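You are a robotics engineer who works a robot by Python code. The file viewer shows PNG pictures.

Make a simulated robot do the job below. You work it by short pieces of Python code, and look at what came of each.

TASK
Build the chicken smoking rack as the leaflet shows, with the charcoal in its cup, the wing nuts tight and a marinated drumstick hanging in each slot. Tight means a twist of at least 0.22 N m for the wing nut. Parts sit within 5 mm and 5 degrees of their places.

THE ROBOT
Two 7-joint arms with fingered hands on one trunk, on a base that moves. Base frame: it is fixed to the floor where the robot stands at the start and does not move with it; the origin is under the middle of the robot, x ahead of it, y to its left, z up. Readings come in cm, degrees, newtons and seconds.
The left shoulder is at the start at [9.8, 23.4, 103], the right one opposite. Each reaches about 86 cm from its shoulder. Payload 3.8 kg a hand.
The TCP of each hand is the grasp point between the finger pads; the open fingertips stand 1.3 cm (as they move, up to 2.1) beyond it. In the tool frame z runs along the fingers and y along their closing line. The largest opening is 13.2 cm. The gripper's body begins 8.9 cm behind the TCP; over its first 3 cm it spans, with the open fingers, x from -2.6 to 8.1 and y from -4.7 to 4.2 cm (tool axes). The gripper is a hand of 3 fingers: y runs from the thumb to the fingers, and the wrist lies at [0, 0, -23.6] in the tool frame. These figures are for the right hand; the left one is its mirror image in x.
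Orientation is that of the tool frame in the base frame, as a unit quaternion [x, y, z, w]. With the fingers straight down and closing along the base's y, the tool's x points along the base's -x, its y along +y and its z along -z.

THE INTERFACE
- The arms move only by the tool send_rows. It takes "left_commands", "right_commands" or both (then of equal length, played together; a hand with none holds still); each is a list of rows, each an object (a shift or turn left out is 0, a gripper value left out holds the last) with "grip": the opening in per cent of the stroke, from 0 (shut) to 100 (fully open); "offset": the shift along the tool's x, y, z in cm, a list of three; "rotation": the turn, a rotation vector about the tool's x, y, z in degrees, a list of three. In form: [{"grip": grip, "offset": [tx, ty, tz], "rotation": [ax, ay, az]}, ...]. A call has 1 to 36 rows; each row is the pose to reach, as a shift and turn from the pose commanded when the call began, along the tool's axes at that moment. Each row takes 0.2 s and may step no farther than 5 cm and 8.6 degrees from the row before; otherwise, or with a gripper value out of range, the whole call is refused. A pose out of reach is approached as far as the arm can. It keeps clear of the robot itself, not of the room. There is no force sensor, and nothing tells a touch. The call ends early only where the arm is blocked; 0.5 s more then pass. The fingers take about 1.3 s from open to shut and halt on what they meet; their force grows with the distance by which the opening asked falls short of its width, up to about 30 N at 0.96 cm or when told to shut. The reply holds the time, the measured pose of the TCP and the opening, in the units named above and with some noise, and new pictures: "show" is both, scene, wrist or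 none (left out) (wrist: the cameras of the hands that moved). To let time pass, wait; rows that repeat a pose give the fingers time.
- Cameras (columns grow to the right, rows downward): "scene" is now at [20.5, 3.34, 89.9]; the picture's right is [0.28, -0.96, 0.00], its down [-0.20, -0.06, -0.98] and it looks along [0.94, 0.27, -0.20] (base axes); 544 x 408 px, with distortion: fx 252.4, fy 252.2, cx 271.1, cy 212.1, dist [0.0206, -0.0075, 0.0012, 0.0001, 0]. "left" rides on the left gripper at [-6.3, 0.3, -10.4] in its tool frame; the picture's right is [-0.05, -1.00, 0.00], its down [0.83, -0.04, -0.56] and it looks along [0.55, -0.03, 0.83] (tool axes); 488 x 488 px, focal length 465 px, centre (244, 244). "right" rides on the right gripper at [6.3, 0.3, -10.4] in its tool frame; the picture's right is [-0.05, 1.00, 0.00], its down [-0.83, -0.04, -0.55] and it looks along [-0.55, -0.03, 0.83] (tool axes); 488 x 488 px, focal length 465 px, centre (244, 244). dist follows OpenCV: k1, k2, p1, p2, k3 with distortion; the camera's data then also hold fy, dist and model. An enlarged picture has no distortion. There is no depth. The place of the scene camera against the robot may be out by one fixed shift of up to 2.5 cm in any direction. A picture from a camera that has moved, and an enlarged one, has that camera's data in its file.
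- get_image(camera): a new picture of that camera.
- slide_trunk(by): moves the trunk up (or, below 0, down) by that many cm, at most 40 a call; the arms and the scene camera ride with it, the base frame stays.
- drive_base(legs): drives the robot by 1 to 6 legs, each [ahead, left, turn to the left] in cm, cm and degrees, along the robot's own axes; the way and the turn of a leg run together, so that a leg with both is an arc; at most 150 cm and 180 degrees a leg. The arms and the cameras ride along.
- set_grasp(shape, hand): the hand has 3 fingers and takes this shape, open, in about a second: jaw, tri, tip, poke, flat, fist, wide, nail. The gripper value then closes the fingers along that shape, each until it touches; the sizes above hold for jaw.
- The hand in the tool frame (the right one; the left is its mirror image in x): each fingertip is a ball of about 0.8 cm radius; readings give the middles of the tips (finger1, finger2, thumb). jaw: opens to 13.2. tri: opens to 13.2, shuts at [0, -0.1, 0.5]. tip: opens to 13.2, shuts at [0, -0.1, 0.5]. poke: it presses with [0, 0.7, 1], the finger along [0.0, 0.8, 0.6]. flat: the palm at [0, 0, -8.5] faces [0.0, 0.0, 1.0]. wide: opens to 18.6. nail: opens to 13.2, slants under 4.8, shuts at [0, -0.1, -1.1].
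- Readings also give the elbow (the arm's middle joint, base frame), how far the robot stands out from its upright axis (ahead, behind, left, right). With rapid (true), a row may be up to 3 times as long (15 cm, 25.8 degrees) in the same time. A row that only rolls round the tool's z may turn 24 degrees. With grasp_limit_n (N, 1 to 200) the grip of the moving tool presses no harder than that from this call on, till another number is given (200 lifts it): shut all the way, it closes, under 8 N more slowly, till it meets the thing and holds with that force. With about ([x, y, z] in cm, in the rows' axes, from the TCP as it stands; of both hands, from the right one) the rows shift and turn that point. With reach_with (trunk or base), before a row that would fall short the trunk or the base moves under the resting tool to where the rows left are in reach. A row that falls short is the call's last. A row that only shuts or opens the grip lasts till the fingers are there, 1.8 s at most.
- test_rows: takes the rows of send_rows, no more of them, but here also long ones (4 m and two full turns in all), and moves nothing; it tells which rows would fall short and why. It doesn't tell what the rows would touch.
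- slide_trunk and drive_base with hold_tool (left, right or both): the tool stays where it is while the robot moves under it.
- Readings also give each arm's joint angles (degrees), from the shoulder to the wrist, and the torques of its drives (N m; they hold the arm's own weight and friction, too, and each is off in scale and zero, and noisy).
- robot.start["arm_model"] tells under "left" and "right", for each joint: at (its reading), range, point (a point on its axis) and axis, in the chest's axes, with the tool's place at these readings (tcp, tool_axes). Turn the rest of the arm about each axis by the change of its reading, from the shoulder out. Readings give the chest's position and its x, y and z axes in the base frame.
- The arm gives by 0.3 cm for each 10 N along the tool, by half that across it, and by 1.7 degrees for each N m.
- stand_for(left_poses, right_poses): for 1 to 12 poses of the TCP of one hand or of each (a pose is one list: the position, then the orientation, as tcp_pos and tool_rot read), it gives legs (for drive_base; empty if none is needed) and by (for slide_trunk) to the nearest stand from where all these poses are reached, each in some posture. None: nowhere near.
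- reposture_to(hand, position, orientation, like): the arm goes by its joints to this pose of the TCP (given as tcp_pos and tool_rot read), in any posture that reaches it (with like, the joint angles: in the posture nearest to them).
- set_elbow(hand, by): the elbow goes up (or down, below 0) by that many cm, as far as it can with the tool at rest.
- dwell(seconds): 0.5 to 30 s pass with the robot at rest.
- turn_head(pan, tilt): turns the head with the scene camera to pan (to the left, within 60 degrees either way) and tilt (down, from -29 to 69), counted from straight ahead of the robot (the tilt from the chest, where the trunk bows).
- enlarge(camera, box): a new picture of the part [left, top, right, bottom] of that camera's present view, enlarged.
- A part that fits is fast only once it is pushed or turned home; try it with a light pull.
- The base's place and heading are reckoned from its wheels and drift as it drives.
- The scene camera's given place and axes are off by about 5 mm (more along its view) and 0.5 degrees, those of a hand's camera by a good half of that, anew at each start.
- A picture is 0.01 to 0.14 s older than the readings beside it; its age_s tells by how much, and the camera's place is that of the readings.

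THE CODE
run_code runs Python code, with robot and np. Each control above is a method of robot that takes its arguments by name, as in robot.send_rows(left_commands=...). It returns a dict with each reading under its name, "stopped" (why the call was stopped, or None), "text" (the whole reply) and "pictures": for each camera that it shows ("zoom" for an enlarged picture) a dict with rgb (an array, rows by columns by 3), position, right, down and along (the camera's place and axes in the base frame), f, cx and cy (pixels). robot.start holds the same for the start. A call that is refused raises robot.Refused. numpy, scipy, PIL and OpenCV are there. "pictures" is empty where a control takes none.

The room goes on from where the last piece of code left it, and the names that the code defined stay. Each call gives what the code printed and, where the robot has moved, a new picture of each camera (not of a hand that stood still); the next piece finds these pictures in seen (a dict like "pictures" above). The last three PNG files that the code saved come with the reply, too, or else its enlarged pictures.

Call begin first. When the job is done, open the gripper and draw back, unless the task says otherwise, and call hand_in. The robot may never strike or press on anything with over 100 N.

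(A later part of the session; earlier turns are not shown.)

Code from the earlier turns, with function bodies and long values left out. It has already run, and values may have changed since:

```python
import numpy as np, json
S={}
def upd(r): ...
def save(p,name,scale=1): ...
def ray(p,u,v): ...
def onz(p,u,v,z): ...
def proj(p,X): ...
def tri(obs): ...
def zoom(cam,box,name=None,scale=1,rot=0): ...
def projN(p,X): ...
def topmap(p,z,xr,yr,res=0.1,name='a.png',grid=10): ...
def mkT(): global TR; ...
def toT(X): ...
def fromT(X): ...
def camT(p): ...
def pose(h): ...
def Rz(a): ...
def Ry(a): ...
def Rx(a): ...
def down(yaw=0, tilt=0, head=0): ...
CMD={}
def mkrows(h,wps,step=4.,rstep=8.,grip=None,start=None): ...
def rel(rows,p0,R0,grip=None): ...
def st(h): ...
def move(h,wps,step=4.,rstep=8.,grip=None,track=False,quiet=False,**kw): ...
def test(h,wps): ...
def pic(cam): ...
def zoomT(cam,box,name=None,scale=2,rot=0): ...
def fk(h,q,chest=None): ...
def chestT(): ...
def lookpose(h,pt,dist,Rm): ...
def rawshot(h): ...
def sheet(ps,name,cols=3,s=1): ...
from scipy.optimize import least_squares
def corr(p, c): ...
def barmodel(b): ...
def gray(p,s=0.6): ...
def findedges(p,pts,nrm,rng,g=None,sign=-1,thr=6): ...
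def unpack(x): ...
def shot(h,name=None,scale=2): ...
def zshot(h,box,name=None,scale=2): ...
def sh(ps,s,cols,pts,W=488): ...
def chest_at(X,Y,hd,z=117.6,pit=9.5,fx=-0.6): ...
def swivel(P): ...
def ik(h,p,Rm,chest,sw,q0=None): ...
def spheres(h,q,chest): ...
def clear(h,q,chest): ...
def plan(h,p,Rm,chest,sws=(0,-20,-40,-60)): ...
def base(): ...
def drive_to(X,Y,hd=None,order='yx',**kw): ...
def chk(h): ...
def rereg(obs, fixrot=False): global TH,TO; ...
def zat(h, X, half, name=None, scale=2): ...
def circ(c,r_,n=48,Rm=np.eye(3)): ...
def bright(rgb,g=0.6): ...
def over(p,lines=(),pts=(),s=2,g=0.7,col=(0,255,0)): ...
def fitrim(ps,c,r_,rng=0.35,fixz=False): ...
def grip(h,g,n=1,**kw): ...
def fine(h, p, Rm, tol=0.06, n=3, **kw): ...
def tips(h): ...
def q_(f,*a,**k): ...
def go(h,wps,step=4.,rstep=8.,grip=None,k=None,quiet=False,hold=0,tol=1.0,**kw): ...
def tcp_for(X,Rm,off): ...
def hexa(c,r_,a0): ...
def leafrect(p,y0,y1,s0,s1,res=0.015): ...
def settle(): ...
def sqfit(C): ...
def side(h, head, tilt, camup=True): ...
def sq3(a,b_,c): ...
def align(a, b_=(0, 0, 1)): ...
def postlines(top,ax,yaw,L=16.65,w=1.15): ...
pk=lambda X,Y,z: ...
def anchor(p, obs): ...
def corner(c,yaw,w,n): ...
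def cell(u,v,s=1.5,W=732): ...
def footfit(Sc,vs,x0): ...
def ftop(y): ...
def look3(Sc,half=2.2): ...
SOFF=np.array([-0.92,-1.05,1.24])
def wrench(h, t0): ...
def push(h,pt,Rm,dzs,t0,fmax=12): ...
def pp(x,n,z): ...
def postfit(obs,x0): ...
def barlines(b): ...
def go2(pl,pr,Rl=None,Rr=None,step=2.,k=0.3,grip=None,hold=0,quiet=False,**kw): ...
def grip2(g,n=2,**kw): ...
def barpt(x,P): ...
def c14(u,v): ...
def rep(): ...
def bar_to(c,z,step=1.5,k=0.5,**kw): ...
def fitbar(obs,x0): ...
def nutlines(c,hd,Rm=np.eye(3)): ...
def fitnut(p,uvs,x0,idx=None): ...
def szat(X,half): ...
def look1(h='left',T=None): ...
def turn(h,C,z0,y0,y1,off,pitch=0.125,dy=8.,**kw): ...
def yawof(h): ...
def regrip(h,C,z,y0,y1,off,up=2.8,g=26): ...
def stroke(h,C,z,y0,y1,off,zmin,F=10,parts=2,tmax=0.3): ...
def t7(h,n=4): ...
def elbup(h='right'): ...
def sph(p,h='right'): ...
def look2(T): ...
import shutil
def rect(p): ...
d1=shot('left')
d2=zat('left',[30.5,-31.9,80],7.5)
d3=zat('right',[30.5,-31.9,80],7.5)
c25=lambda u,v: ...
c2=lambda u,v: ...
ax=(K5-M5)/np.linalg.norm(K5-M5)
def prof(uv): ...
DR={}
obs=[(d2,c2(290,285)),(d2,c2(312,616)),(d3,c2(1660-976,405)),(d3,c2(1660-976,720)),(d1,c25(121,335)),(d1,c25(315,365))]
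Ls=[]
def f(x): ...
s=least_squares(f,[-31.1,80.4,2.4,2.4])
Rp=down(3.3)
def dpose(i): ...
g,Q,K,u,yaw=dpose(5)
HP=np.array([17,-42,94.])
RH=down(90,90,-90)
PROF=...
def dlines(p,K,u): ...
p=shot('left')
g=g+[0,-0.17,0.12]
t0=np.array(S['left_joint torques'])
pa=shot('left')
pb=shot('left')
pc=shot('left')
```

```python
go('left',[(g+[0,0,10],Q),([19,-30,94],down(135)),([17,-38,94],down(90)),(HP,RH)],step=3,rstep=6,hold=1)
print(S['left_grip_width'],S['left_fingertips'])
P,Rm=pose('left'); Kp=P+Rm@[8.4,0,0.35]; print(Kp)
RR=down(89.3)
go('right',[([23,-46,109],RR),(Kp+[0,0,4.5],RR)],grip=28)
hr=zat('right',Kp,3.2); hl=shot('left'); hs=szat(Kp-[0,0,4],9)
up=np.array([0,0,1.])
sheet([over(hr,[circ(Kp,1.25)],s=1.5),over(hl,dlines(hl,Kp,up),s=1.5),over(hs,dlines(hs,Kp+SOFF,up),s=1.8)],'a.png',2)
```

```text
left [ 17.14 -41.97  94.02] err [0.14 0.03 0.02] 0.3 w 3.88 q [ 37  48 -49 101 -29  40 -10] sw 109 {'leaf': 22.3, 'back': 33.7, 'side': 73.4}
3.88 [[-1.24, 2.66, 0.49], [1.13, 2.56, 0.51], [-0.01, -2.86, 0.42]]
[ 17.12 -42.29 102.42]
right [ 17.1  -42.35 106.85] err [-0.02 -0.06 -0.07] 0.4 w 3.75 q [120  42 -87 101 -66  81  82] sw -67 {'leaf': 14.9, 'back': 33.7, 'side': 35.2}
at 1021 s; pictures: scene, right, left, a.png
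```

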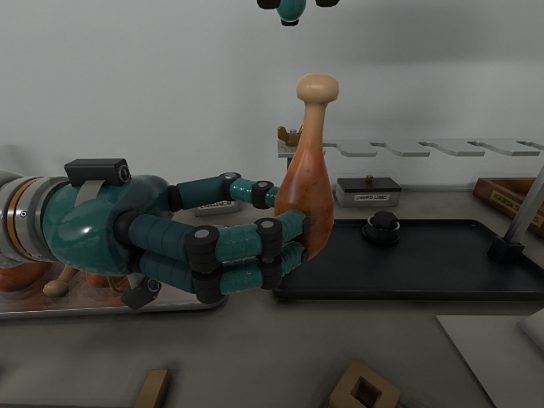

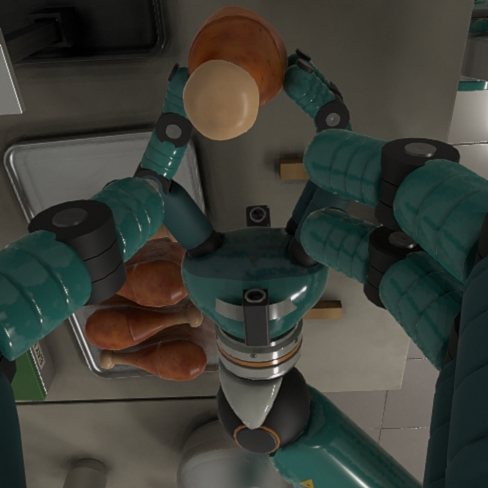

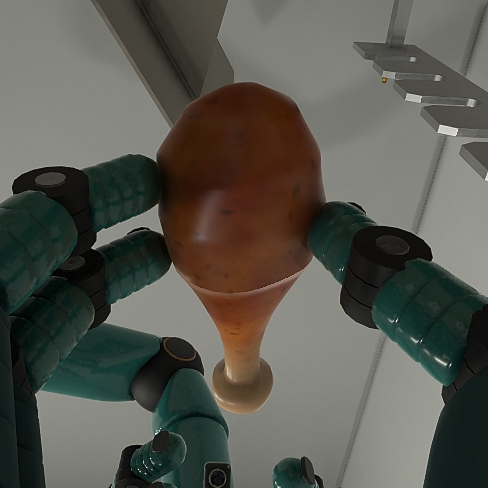

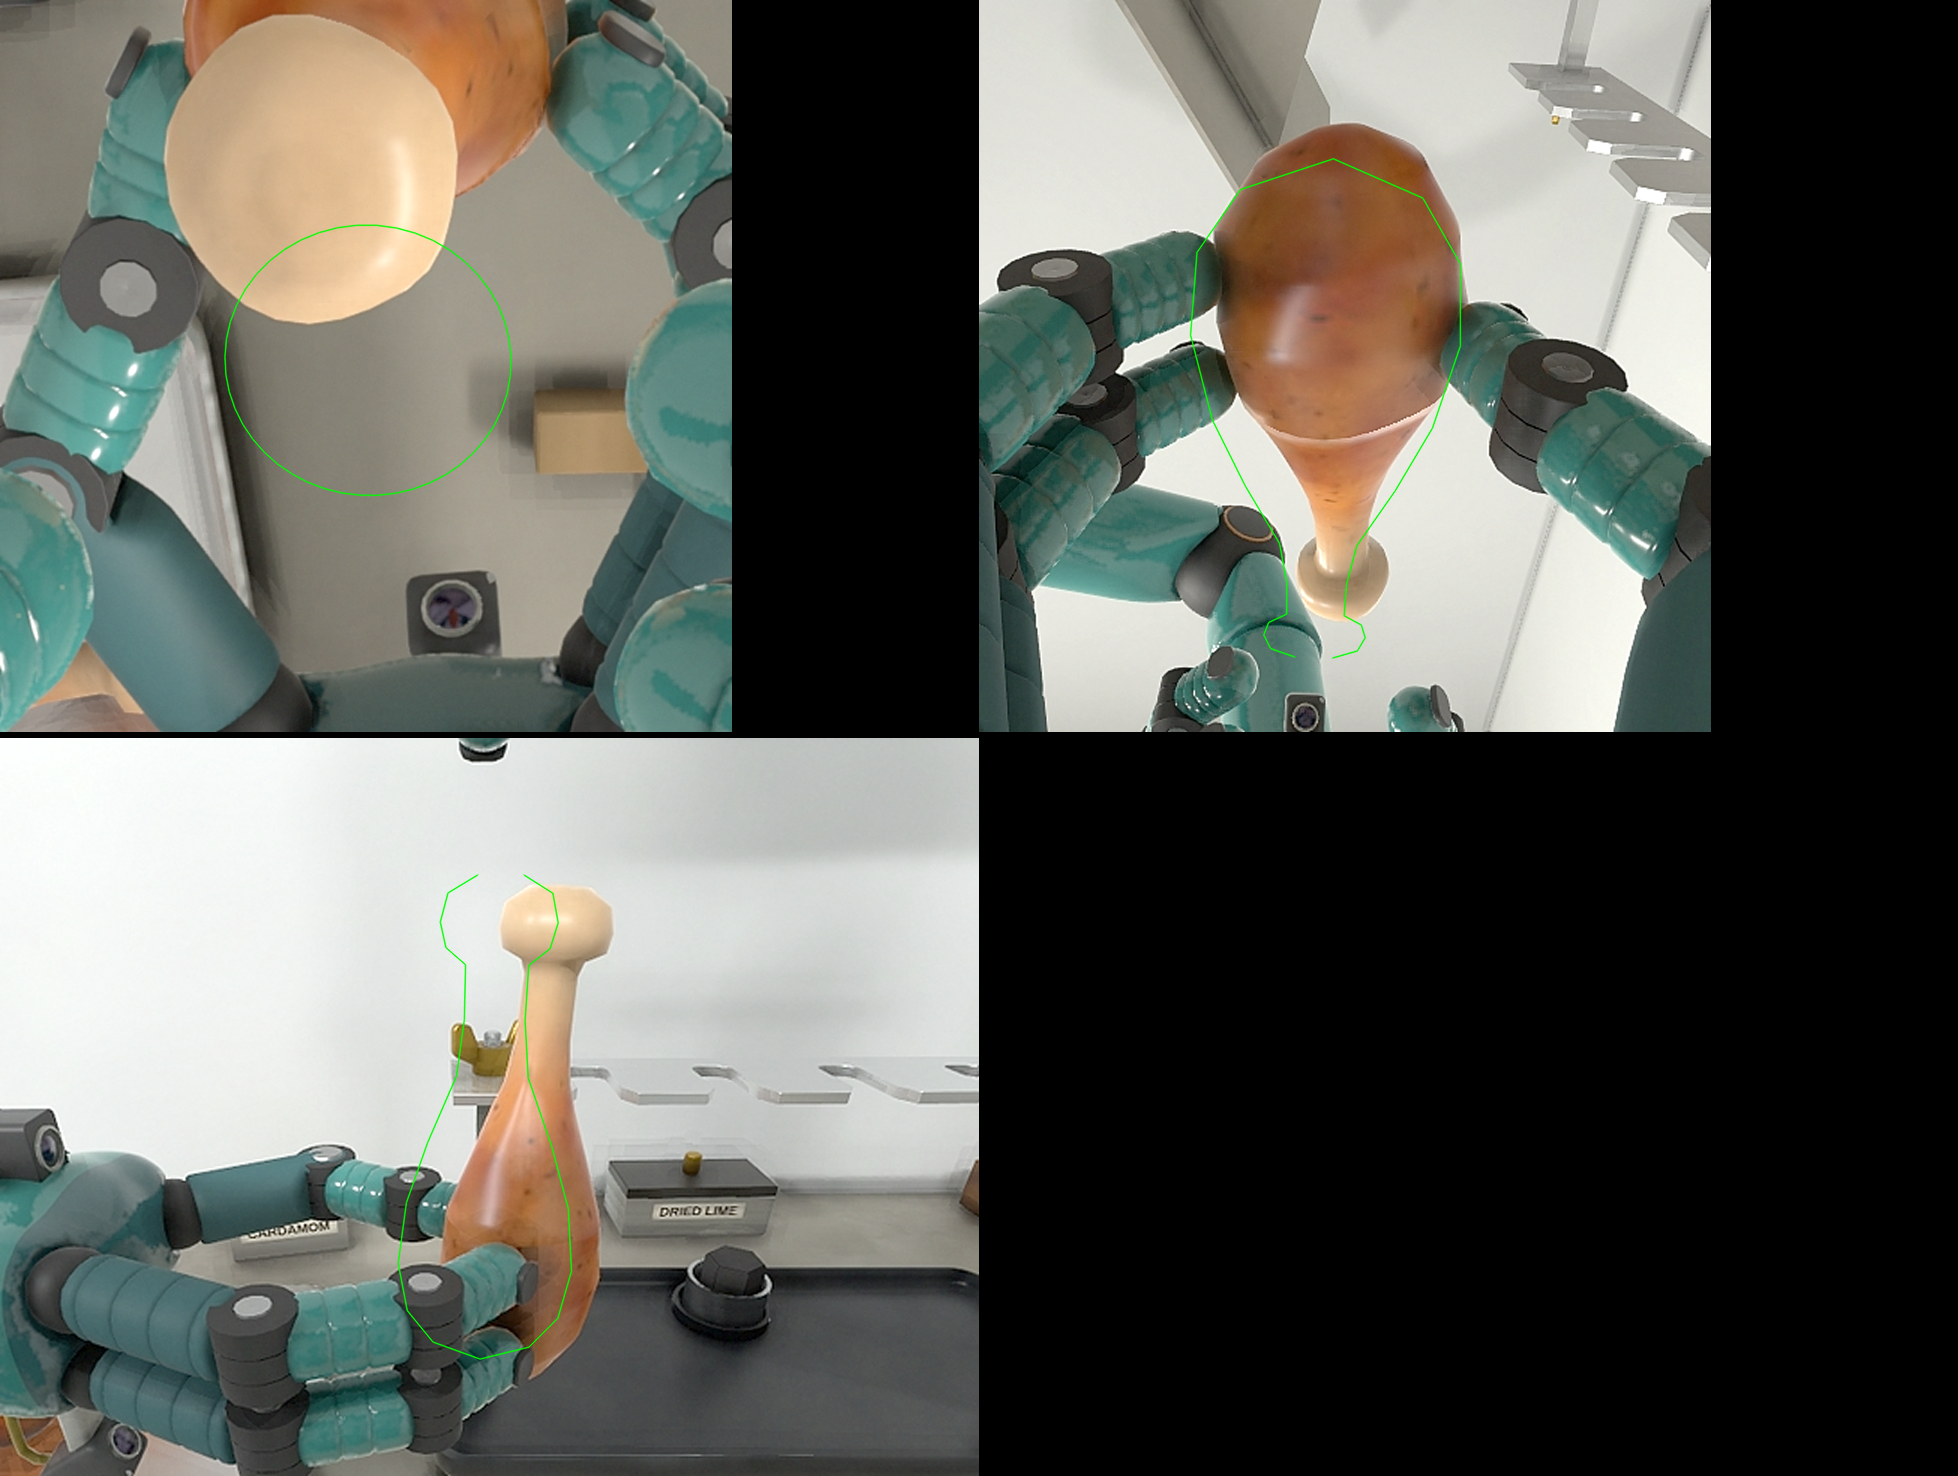

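```python
print(S['left_grip_width'],S['left_fingertips'])
Kn,e=tri([(hr,*cell(311,168)),(hl,*cell(1343-979,579))]);print(Kn,e)
o,d=ray(hs,*cell(557,925-738,1.8,979)); o=o-SOFF; print(o+d*(Kn[0]-o[0])/d[0])
# size check
print(np.linalg.norm(onz(hr,*cell(166,168),Kn[2])-onz(hr,*cell(457,168),Kn[2])),pose('right')[0])
```

```text
3.88 [[-1.24, 2.66, 0.49], [1.13, 2.56, 0.51], [-0.01, -2.86, 0.42]]
[ 17.65 -43.92 102.2 ] [0.18, 0.18]
[ 17.65 -43.64 102.32]
2.426623947498729 [ 17.1  -42.35 106.85]
at 1021 s; pictures: none, as the robot has not moved
```

```python
Kn=np.array([17.65,-43.8,102.3])
def ktcp(K,dz=0.): return K-0.2*RR[:,1]+[0,0,0.35+dz]
go('right',[(ktcp(Kn,2.2),RR)],step=1.5,k=0.4)
go('right',[(ktcp(Kn,0),RR)],step=0.8,k=0.4)
print(S['left_grip_width'],tips('right'))
def klook(K):
    hr=zat('right',K,3.2); hs=szat(K-[0,0,1],4); hl=zat('left',K,3.5)
    sheet([over(hr,[circ(K,1.25)],s=1.3),over(hl,[circ(K,1.25)],s=1.3),over(hs,s=1.2)],'a.png',3); return hr,hl,hs
hr,hl,hs=klook(Kn)
```

```text
right [ 17.73 -43.67 104.98] err [-0.12  0.13  0.13] 0.2 w 3.75 q [118  43 -88 102 -68  80  80] sw -68 {'leaf': 12.6, 'back': 32.9, 'side': 34.0}
right [ 17.73 -43.68 102.67] err [-0.12  0.12  0.02] 0.2 w 3.75 q [116  42 -90 103 -70  78  81] sw -68 {'leaf': 10.9, 'back': 32.9, 'side': 34.1}
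3.88 [[ 15.08 -44.9  102.21]
 [ 15.21 -42.43 102.21]
 [ 20.49 -43.68 102.31]]
at 1023 s; pictures: scene, right, a.png
```

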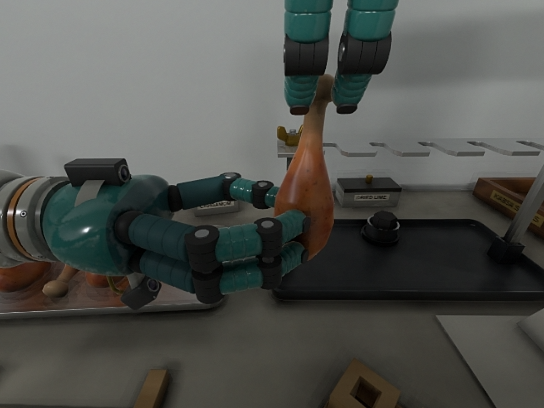

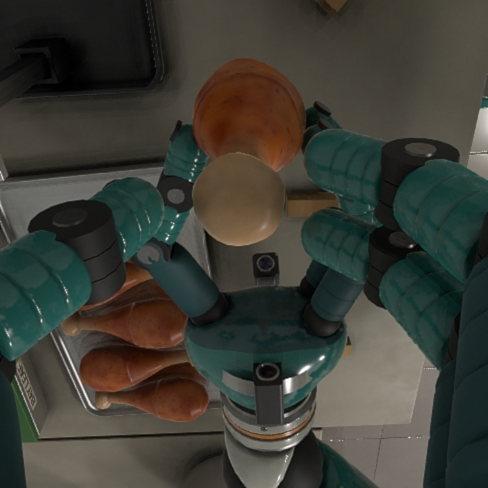

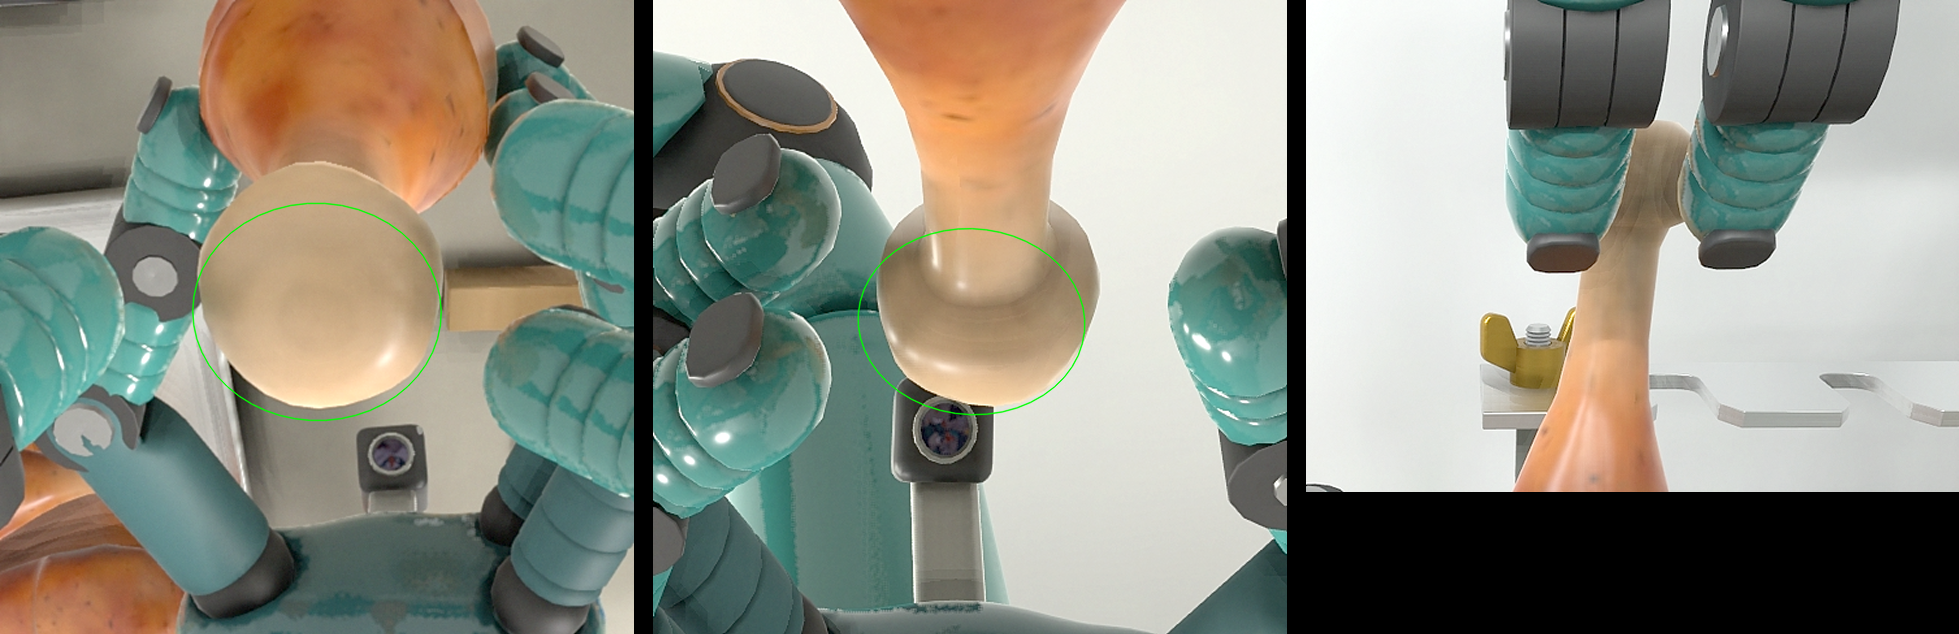

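```python
T_=tips('right')
c12=lambda u,v:((u-1306+.5)/1.2-.5,(v+.5)/1.2-.5)
dl=[]
for X,uv in((T_[1],(1565,190)),(T_[0],(1737,187))):
    o,d=ray(hs,*c12(*uv)); o=o-SOFF; Y=o+d*(X[0]-o[0])/d[0]; print(Y-X); dl.append(Y-X)
dl=np.mean(dl,0); hs2=dict(hs); hs2['position']=hs['position']-SOFF-dl
print(tri([(hr,(320+.5)/1.3-.5,(284+.5)/1.3-.5),(hs2,*c12(1625,176))]))
sheet([over(hs,dlines(hs2,np.array([17.6,-43.7,101.9]),up) and [],s=2.5)],'a.png',1)
```

```text
[0.   0.05 0.11]
[0.   0.25 0.15]
(array([ 17.63, -43.88, 102.1 ]), [0.17, 0.17])
at 1023 s; pictures: a.png
```

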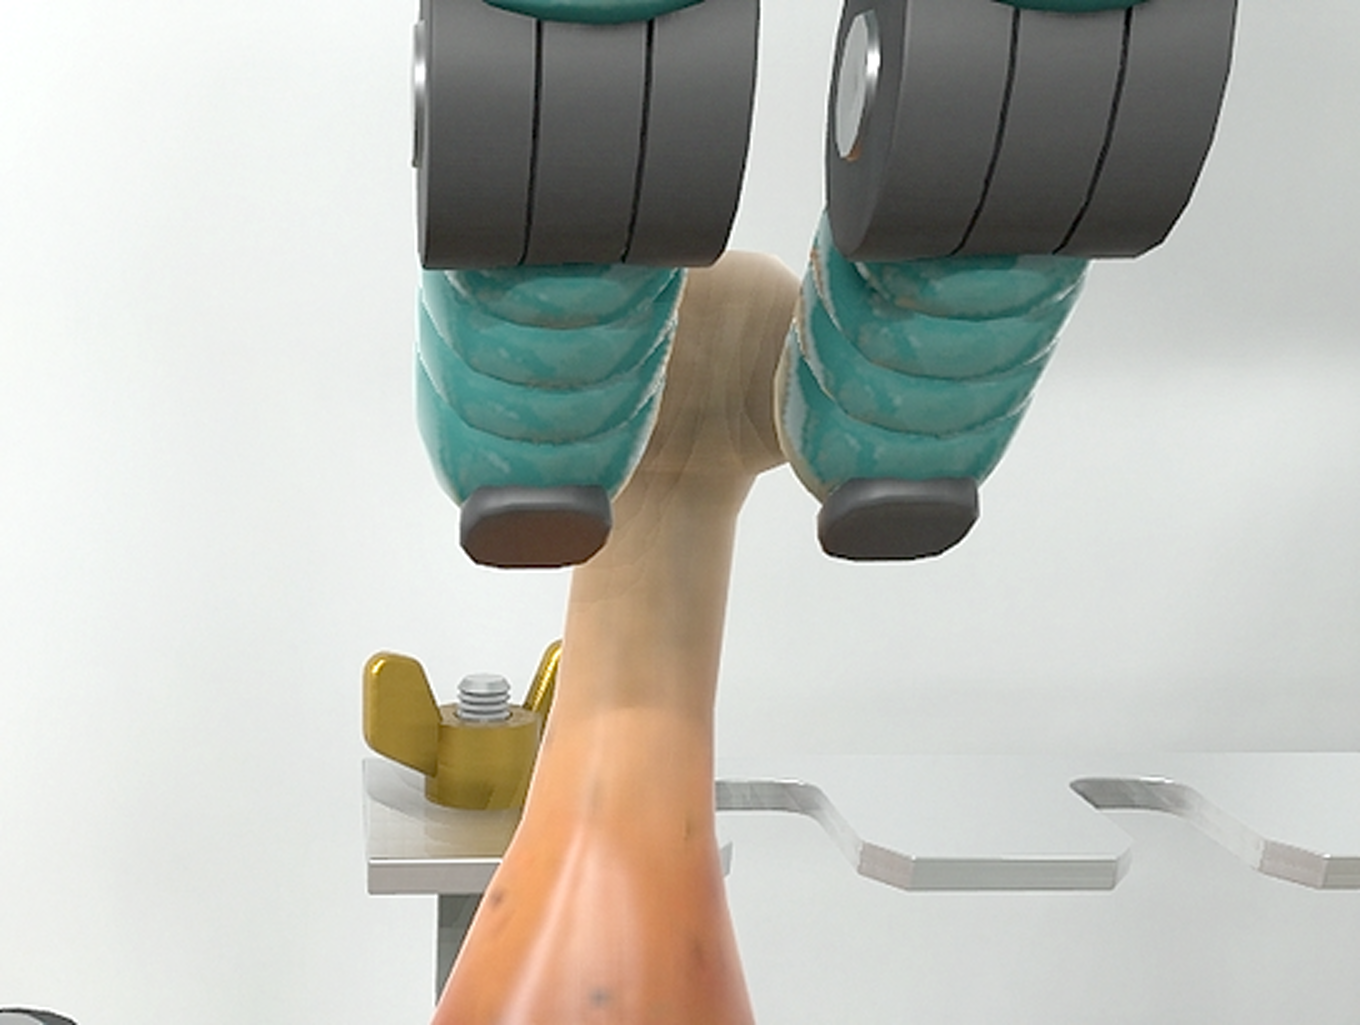

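```python
c0,Q0=CMD['right']; go('right',[(c0+[0.08,-0.02,-0.47],Q0)],step=0.25,k=0.3)
grip('right',0,3,grasp_limit_n=5); print(S['right_grip_width'],S['right_fingertips'],S['left_grip_width'])
grip('right',0,2,grasp_limit_n=10); print(S['right_grip_width'],S['right_fingertips'],S['left_grip_width'])
hr,hl,hs=klook(Kn)
```

```text
right [ 17.88 -43.83 102.11] err [-0.   -0.06 -0.08] 0.1 w 3.75 q [115  42 -90 103 -70  77  81] sw -68 {'leaf': 10.6, 'back': 32.8, 'side': 34.1}
1.63 [[1.17, 1.84, 0.48], [-1.13, 1.66, 0.54], [0.01, -1.55, 0.33]] 3.81
1.56 [[1.17, 1.84, 0.48], [-1.21, 1.53, 0.47], [0.01, -1.55, 0.33]] 3.85
at 1026 s; pictures: scene, right, a.png
```

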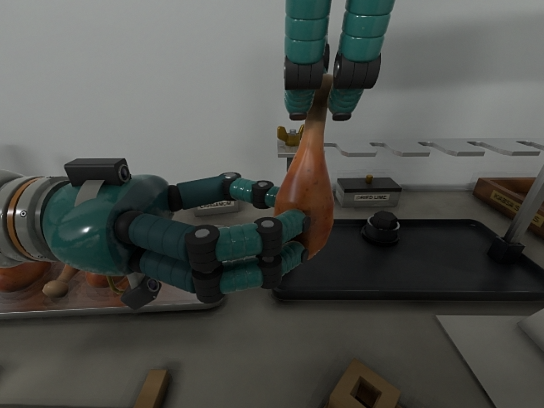

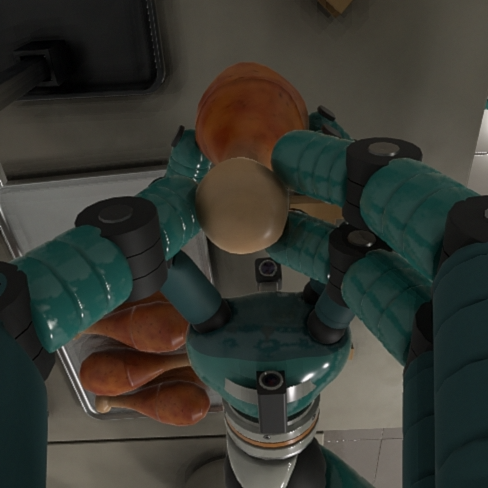

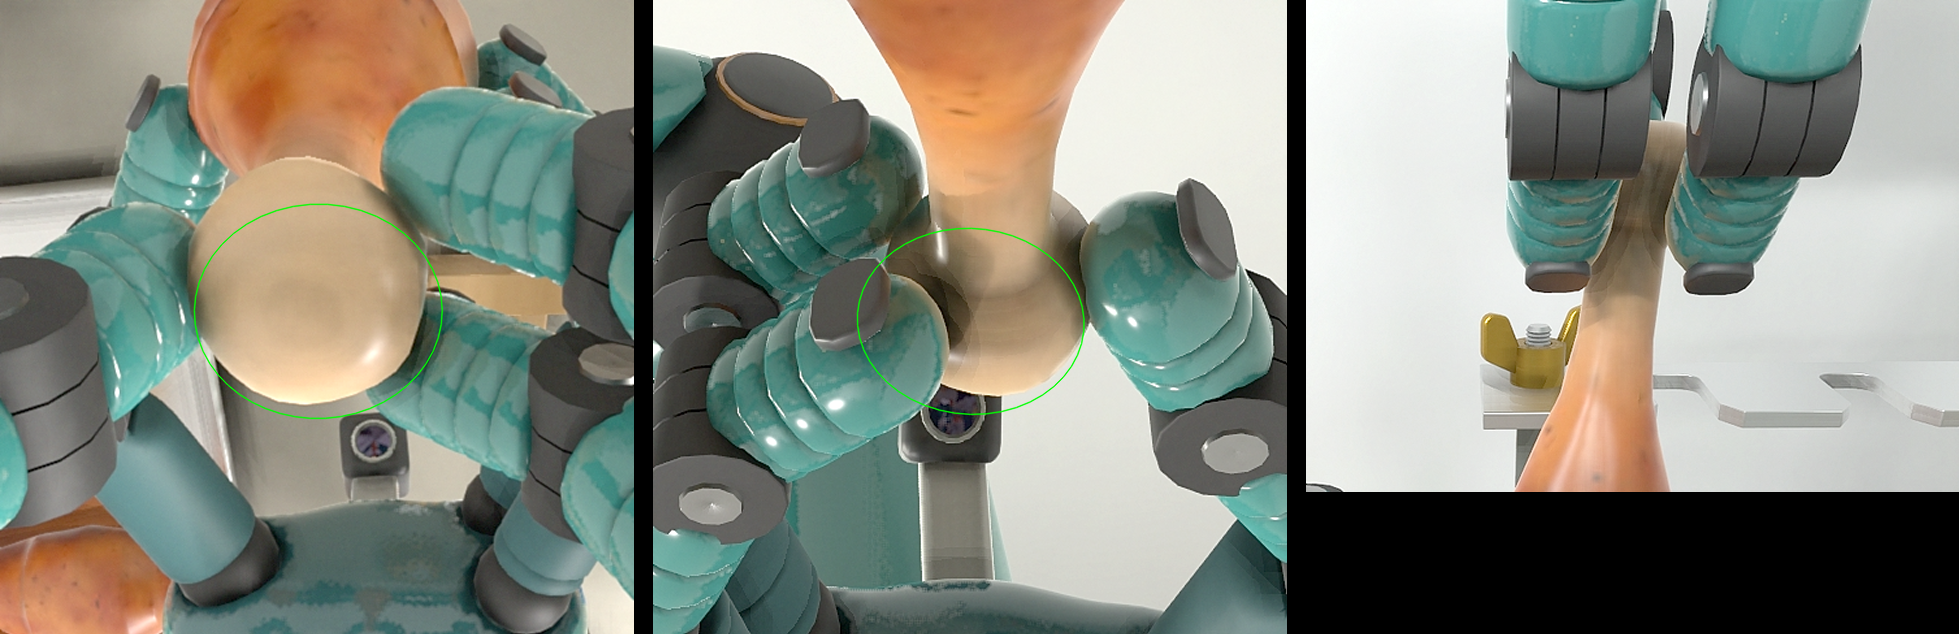

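```python
grip('left',36,3); print(S['right_grip_width'],S['right_fingertips'])
grip('left',50,3); upd(robot.dwell(seconds=1)); print(S['right_grip_width'],S['right_fingertips'])
go('left',[(HP+[0,6,0],RH)],step=2)
print(S['right_grip_width'],S['right_fingertips'])
def dlook():
    P,Rm=pose('right'); K=P+Rm@KOFF
    hr=shot('right'); hl=shot('left'); hs=szat(K-[0,0,4.5],9)
    sheet([over(hr,dlines(hr,K,up)+[circ(K,1.25)],s=1.3),over(hl,dlines(hl,K,up),s=1.3),over(hs,dlines(hs,K+SOFF,up),s=1.2)],'a.png',3); return hr,hl,hs
KOFF=np.array([0,0.3,0.1])
hr,hl,hs=dlook()
```

```text
1.5 [[1.17, 1.84, 0.48], [-1.21, 1.53, 0.47], [0.01, -1.55, 0.33]]
1.5 [[1.17, 1.84, 0.48], [-1.21, 1.53, 0.47], [0.01, -1.55, 0.33]]
left [ 16.89 -36.09  94.14] err [-0.11 -0.09  0.14] 0.3 w 6.55 q [ 33  54 -44 101 -26  48 -12] sw 105 {'leaf': 28.1, 'back': 33.9, 'side': 79.3}
1.5 [[1.17, 1.84, 0.48], [-1.21, 1.53, 0.47], [0.01, -1.55, 0.33]]
at 1031 s; pictures: scene, left, a.png
```

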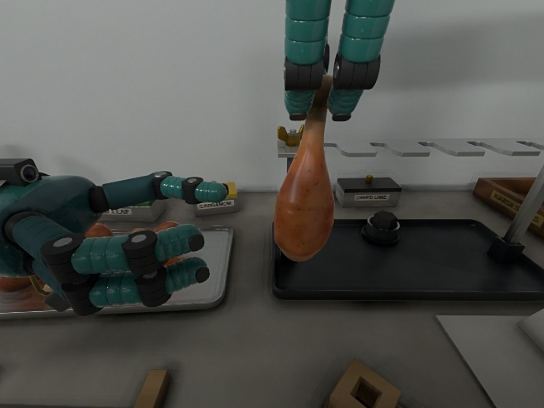

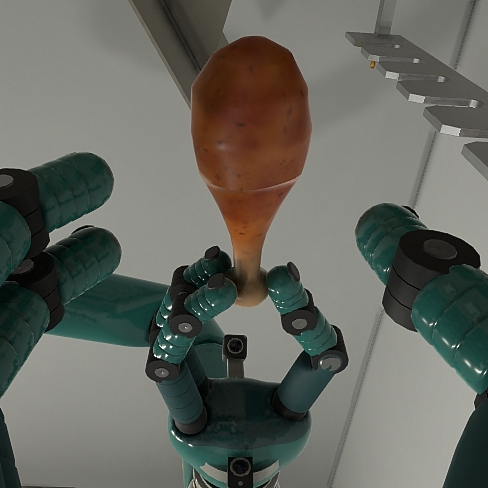

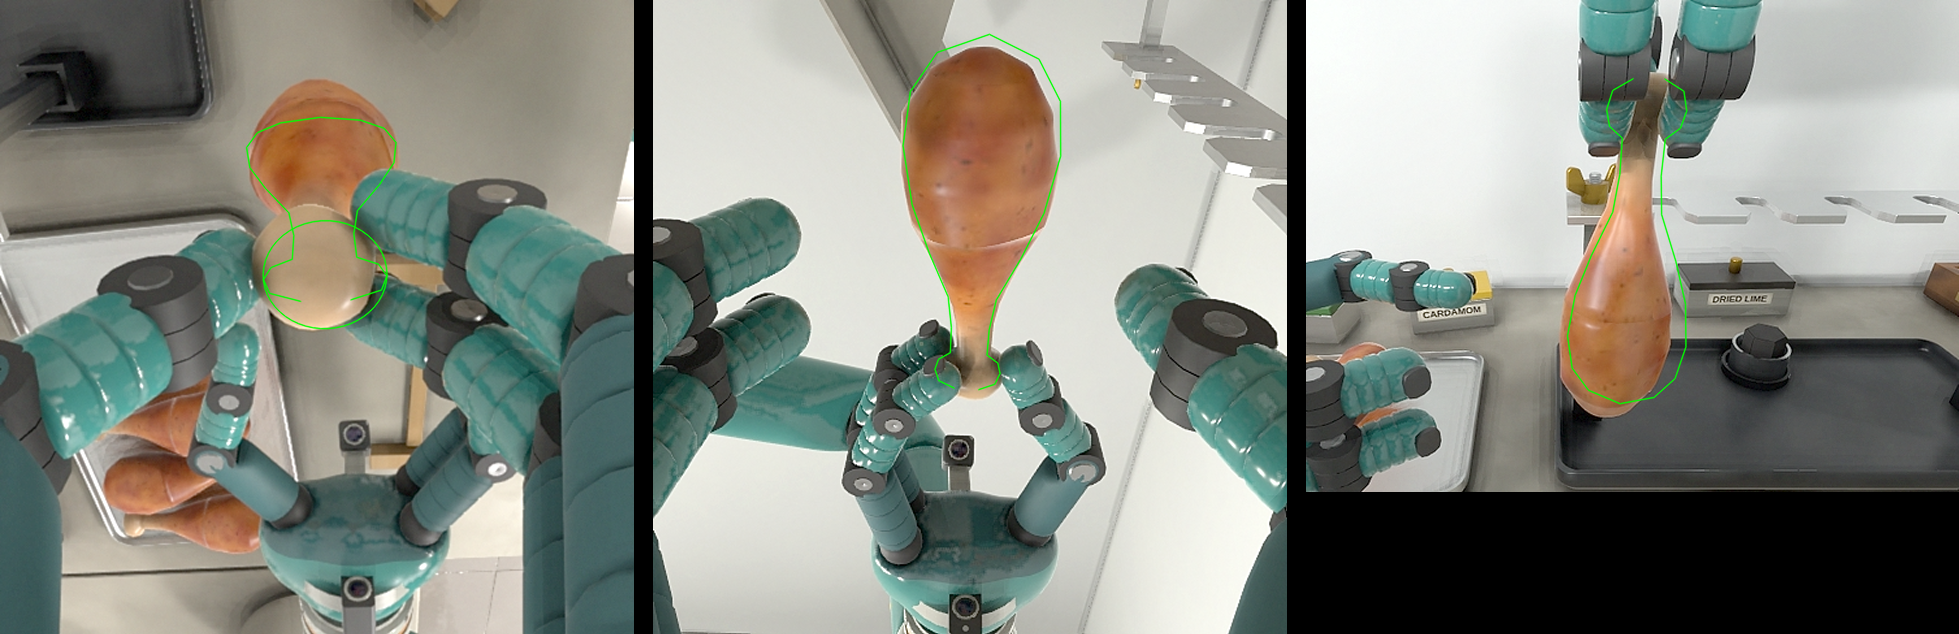

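```python
KOFF=np.array([0.08,0.13,0.0])
PLn=np.array([30.9,-43.58]);PRn=np.array([30.65,-74.55]); bd2=(PLn-PRn)/np.linalg.norm(PLn-PRn); bn=np.array([bd2[1],-bd2[0]])
def slot(k,dx=0,z=95.45): # k=1 (left) .. 5 (right)
    return np.r_[(PLn+PRn)/2+(3-k)*5.6*bd2+dx*bn,z]
Rk=Rx(-3)@down(89.5)
def ktg(k,dx,z,Rk):   # TCP that puts the neck (2 cm under the knob, plumb) on the slot line
    return slot(k,dx,z)-Rk@KOFF
go('right',[([24,-49,101],Rk),(ktg(5,-6,100,Rk),Rk)],step=2)
go('right',[(ktg(5,-4.6,97.35,Rk),Rk)],step=0.8,k=0.5)
print(S['right_grip_width'],S['right_fingertips'])
xb2=np.r_[slot(3,2.38),np.degrees(np.arctan2(bn[1],bn[0]))]
def slook(k,half=5):
    P,Rm=pose('right'); K=P+Rm@KOFF
    hr=shot('right'); hs=szat(slot(k,-2,95),half)
    sheet([over(hr,barlines(xb2)+[circ(K,1.25),circ(K-[0,0,K[2]-95.45],.7)],s=1.6),over(hs,s=1.9)],'a.png',2); return hr,hs
hr,hs=slook(5,7)
```

```text
right [ 24.64 -70.26  99.86] err [-0.18 -0.12 -0.14] 0.4 w 1.49 q [105  74 -95 101 -76  80  47] sw -71 {'leaf': 2.8, 'back': 26.0, 'side': 18.1}
right [ 26.22 -70.17  97.36] err [ 0.   -0.02  0.01] 0.3 w 1.49 q [104  70 -97  98 -77  77  45] sw -69 {'leaf': 3.9, 'back': 24.4, 'side': 19.1}
1.49 [[1.17, 1.84, 0.48], [-1.21, 1.53, 0.47], [0.01, -1.55, 0.33]]
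Traceback (most recent call last):
  File "code165", line 16, in <module>
    hr,hs=slook(5,7)
          ~~~~~^^^^^
  File "code165", line 14, in slook
    hr=shot('right'); hs=szat(slot(k,-2,95),half)
                         ~~~~^^^^^^^^^^^^^^^^^^^^
  File "code114", line 6, in szat
    return camT(zoom('scene',[round(uv[0]-s*W/H),round(uv[1]-s),round(uv[0]+s*W/H),round(uv[1]+s)]))
                ~~~~^^^^^^^^^^^^^^^^^^^^^^^^^^^^^^^^^^^^^^^^^^^^^^^^^^^^^^^^^^^^^^^^^^^^^^^^^^^^^^^
  File "code3", line 3, in zoom
    r=robot.enlarge(camera=cam,box=[int(b) for b in box]); p=r['pictures']['zoom']
Refused: 623 is not a number from 0 to 544
at 1036 s; pictures: scene, right, left
```

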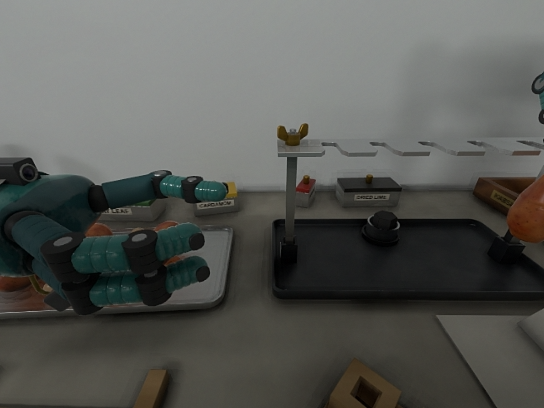

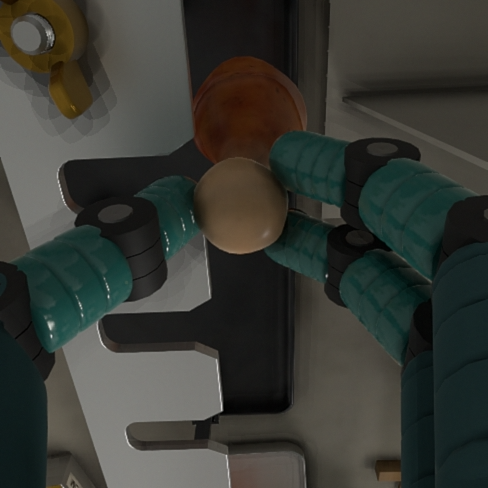

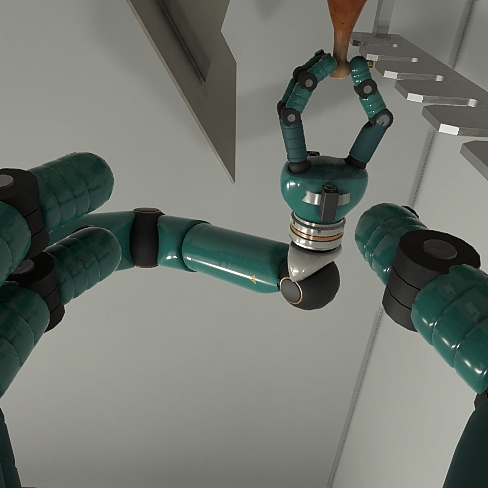

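```python
upd(robot.turn_head(pan=-20,tilt=25))
def slook(k,half=5):
    P,Rm=pose('right'); K=P+Rm@KOFF
    hr=shot('right'); hs=szat(slot(k,-2,94.5),half); hl=zat('left',slot(k,-2,95),half)
    sheet([over(hr,barlines(xb2)+[circ(K,1.25),circ(K-[0,0,K[2]-95.45],.7)],s=1.3),over(hs,s=1.2),over(hl,barlines(xb2)+dlines(hl,K,up),s=1.3)],'a.png',3); return hr,hs,hl
hr,hs,hl=slook(5,5)
sheet([over(hl,barlines(xb2)+dlines(hl,pose('right')[0]+pose('right')[1]@KOFF,up),s=2)],'b.png',1)
```

```text
at 1037 s; pictures: scene, left, a.png, b.png
```

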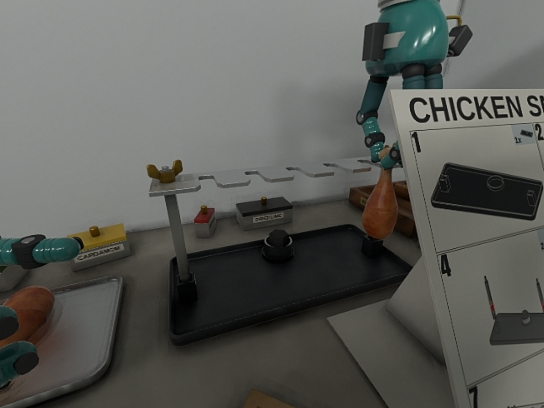

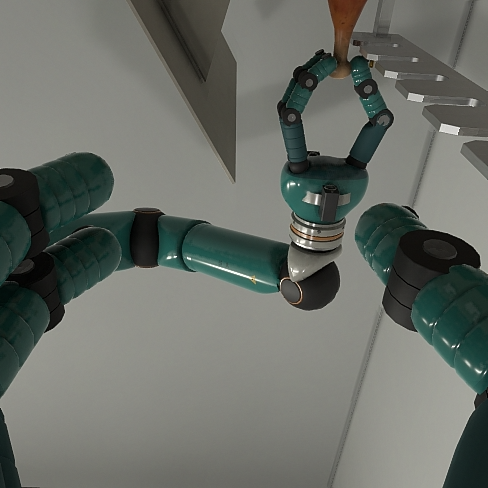

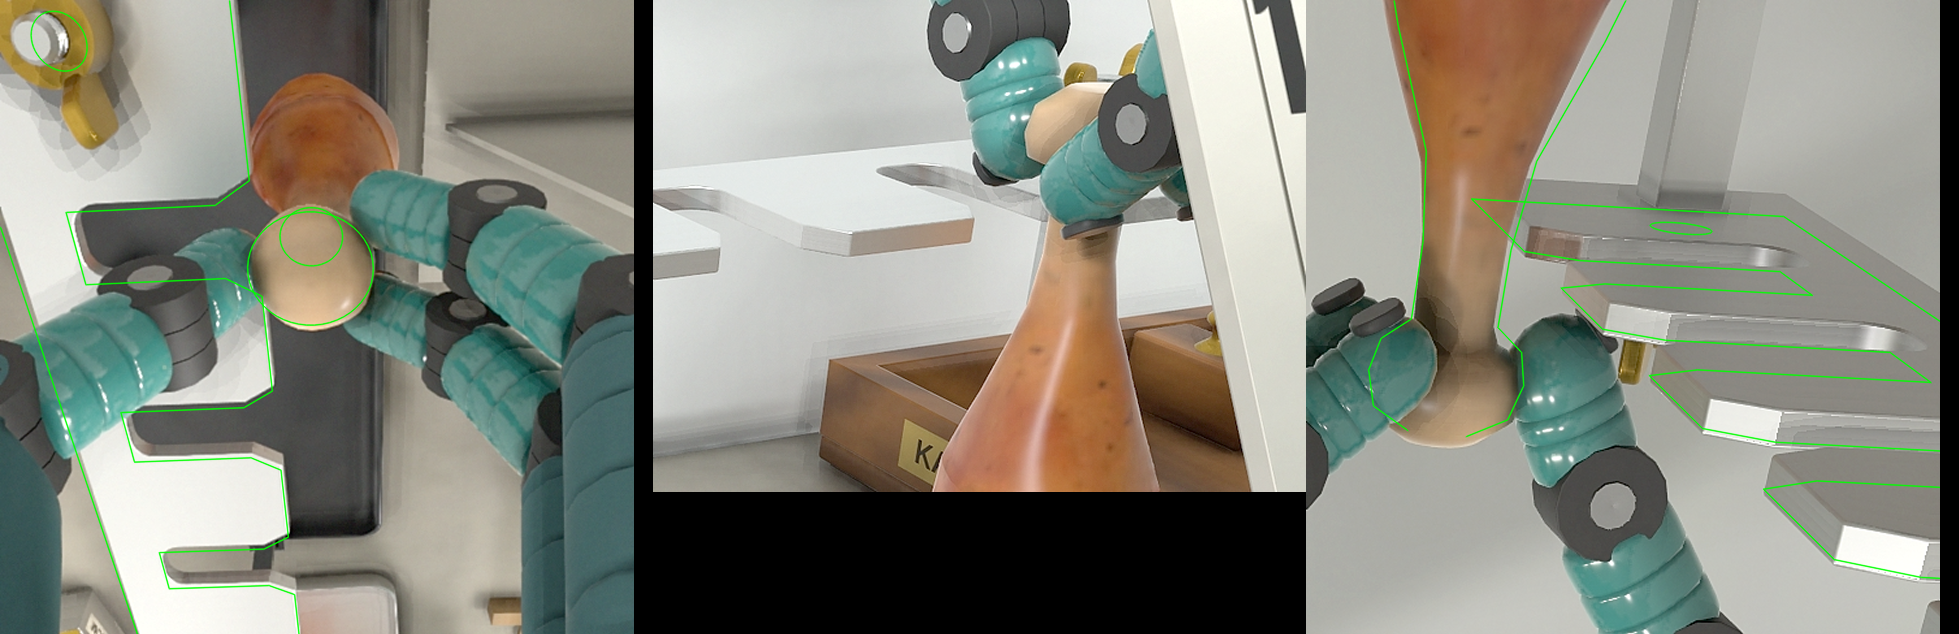

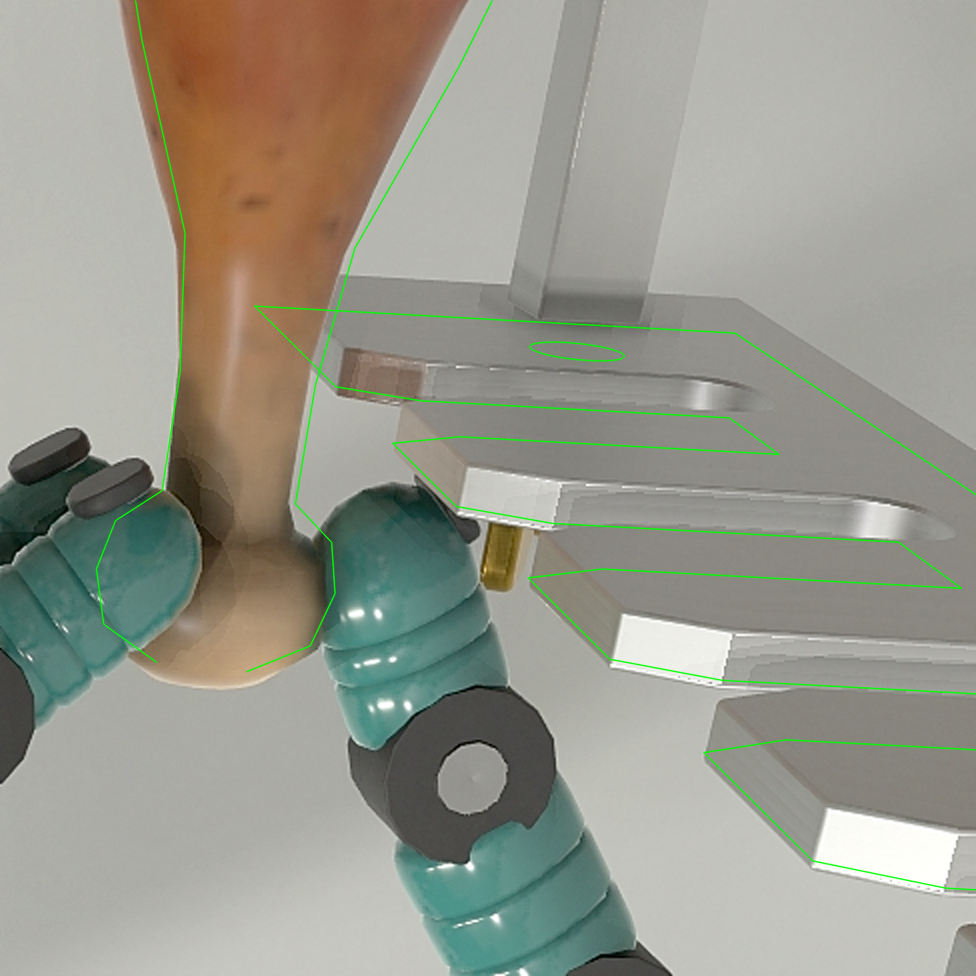

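```python
dY=np.array([0,-0.08,0]); t0=np.array(S['right_joint torques'])
go('right',[(ktg(5,-2.0,97.35,Rk)+dY,Rk)],step=0.4,k=0.3); print(wrench('right',t0).round(1),S['right_fingertips'])
hr,hs,hl=slook(5,5); shutil.copy('a.png','b.png')
go('right',[(ktg(5,-0.1,97.35,Rk)+dY,Rk)],step=0.3,k=0.3); print(wrench('right',t0).round(1),S['right_fingertips'])
hr,hs,hl=slook(5,5)
```

```text
right [ 28.97 -70.29  97.31] err [ 0.15 -0.04 -0.04] 0.3 w 1.49 q [103  67 -96  90 -77  78  42] sw -69 {'leaf': 6.5, 'back': 21.8, 'side': 20.5}
[ 0.7  0.1 -1.5] [[1.17, 1.84, 0.48], [-1.21, 1.53, 0.47], [0.01, -1.55, 0.33]]
right [ 30.72 -70.15  97.47] err [0.   0.12 0.12] 0.2 w 1.49 q [102  64 -96  85 -76  78  39] sw -69 {'leaf': 8.4, 'back': 19.9, 'side': 21.4}
[ 0.8  0.5 -3.2] [[1.17, 1.84, 0.48], [-1.21, 1.53, 0.47], [0.01, -1.55, 0.33]]
at 1040 s; pictures: scene, right, b.png, a.png
```

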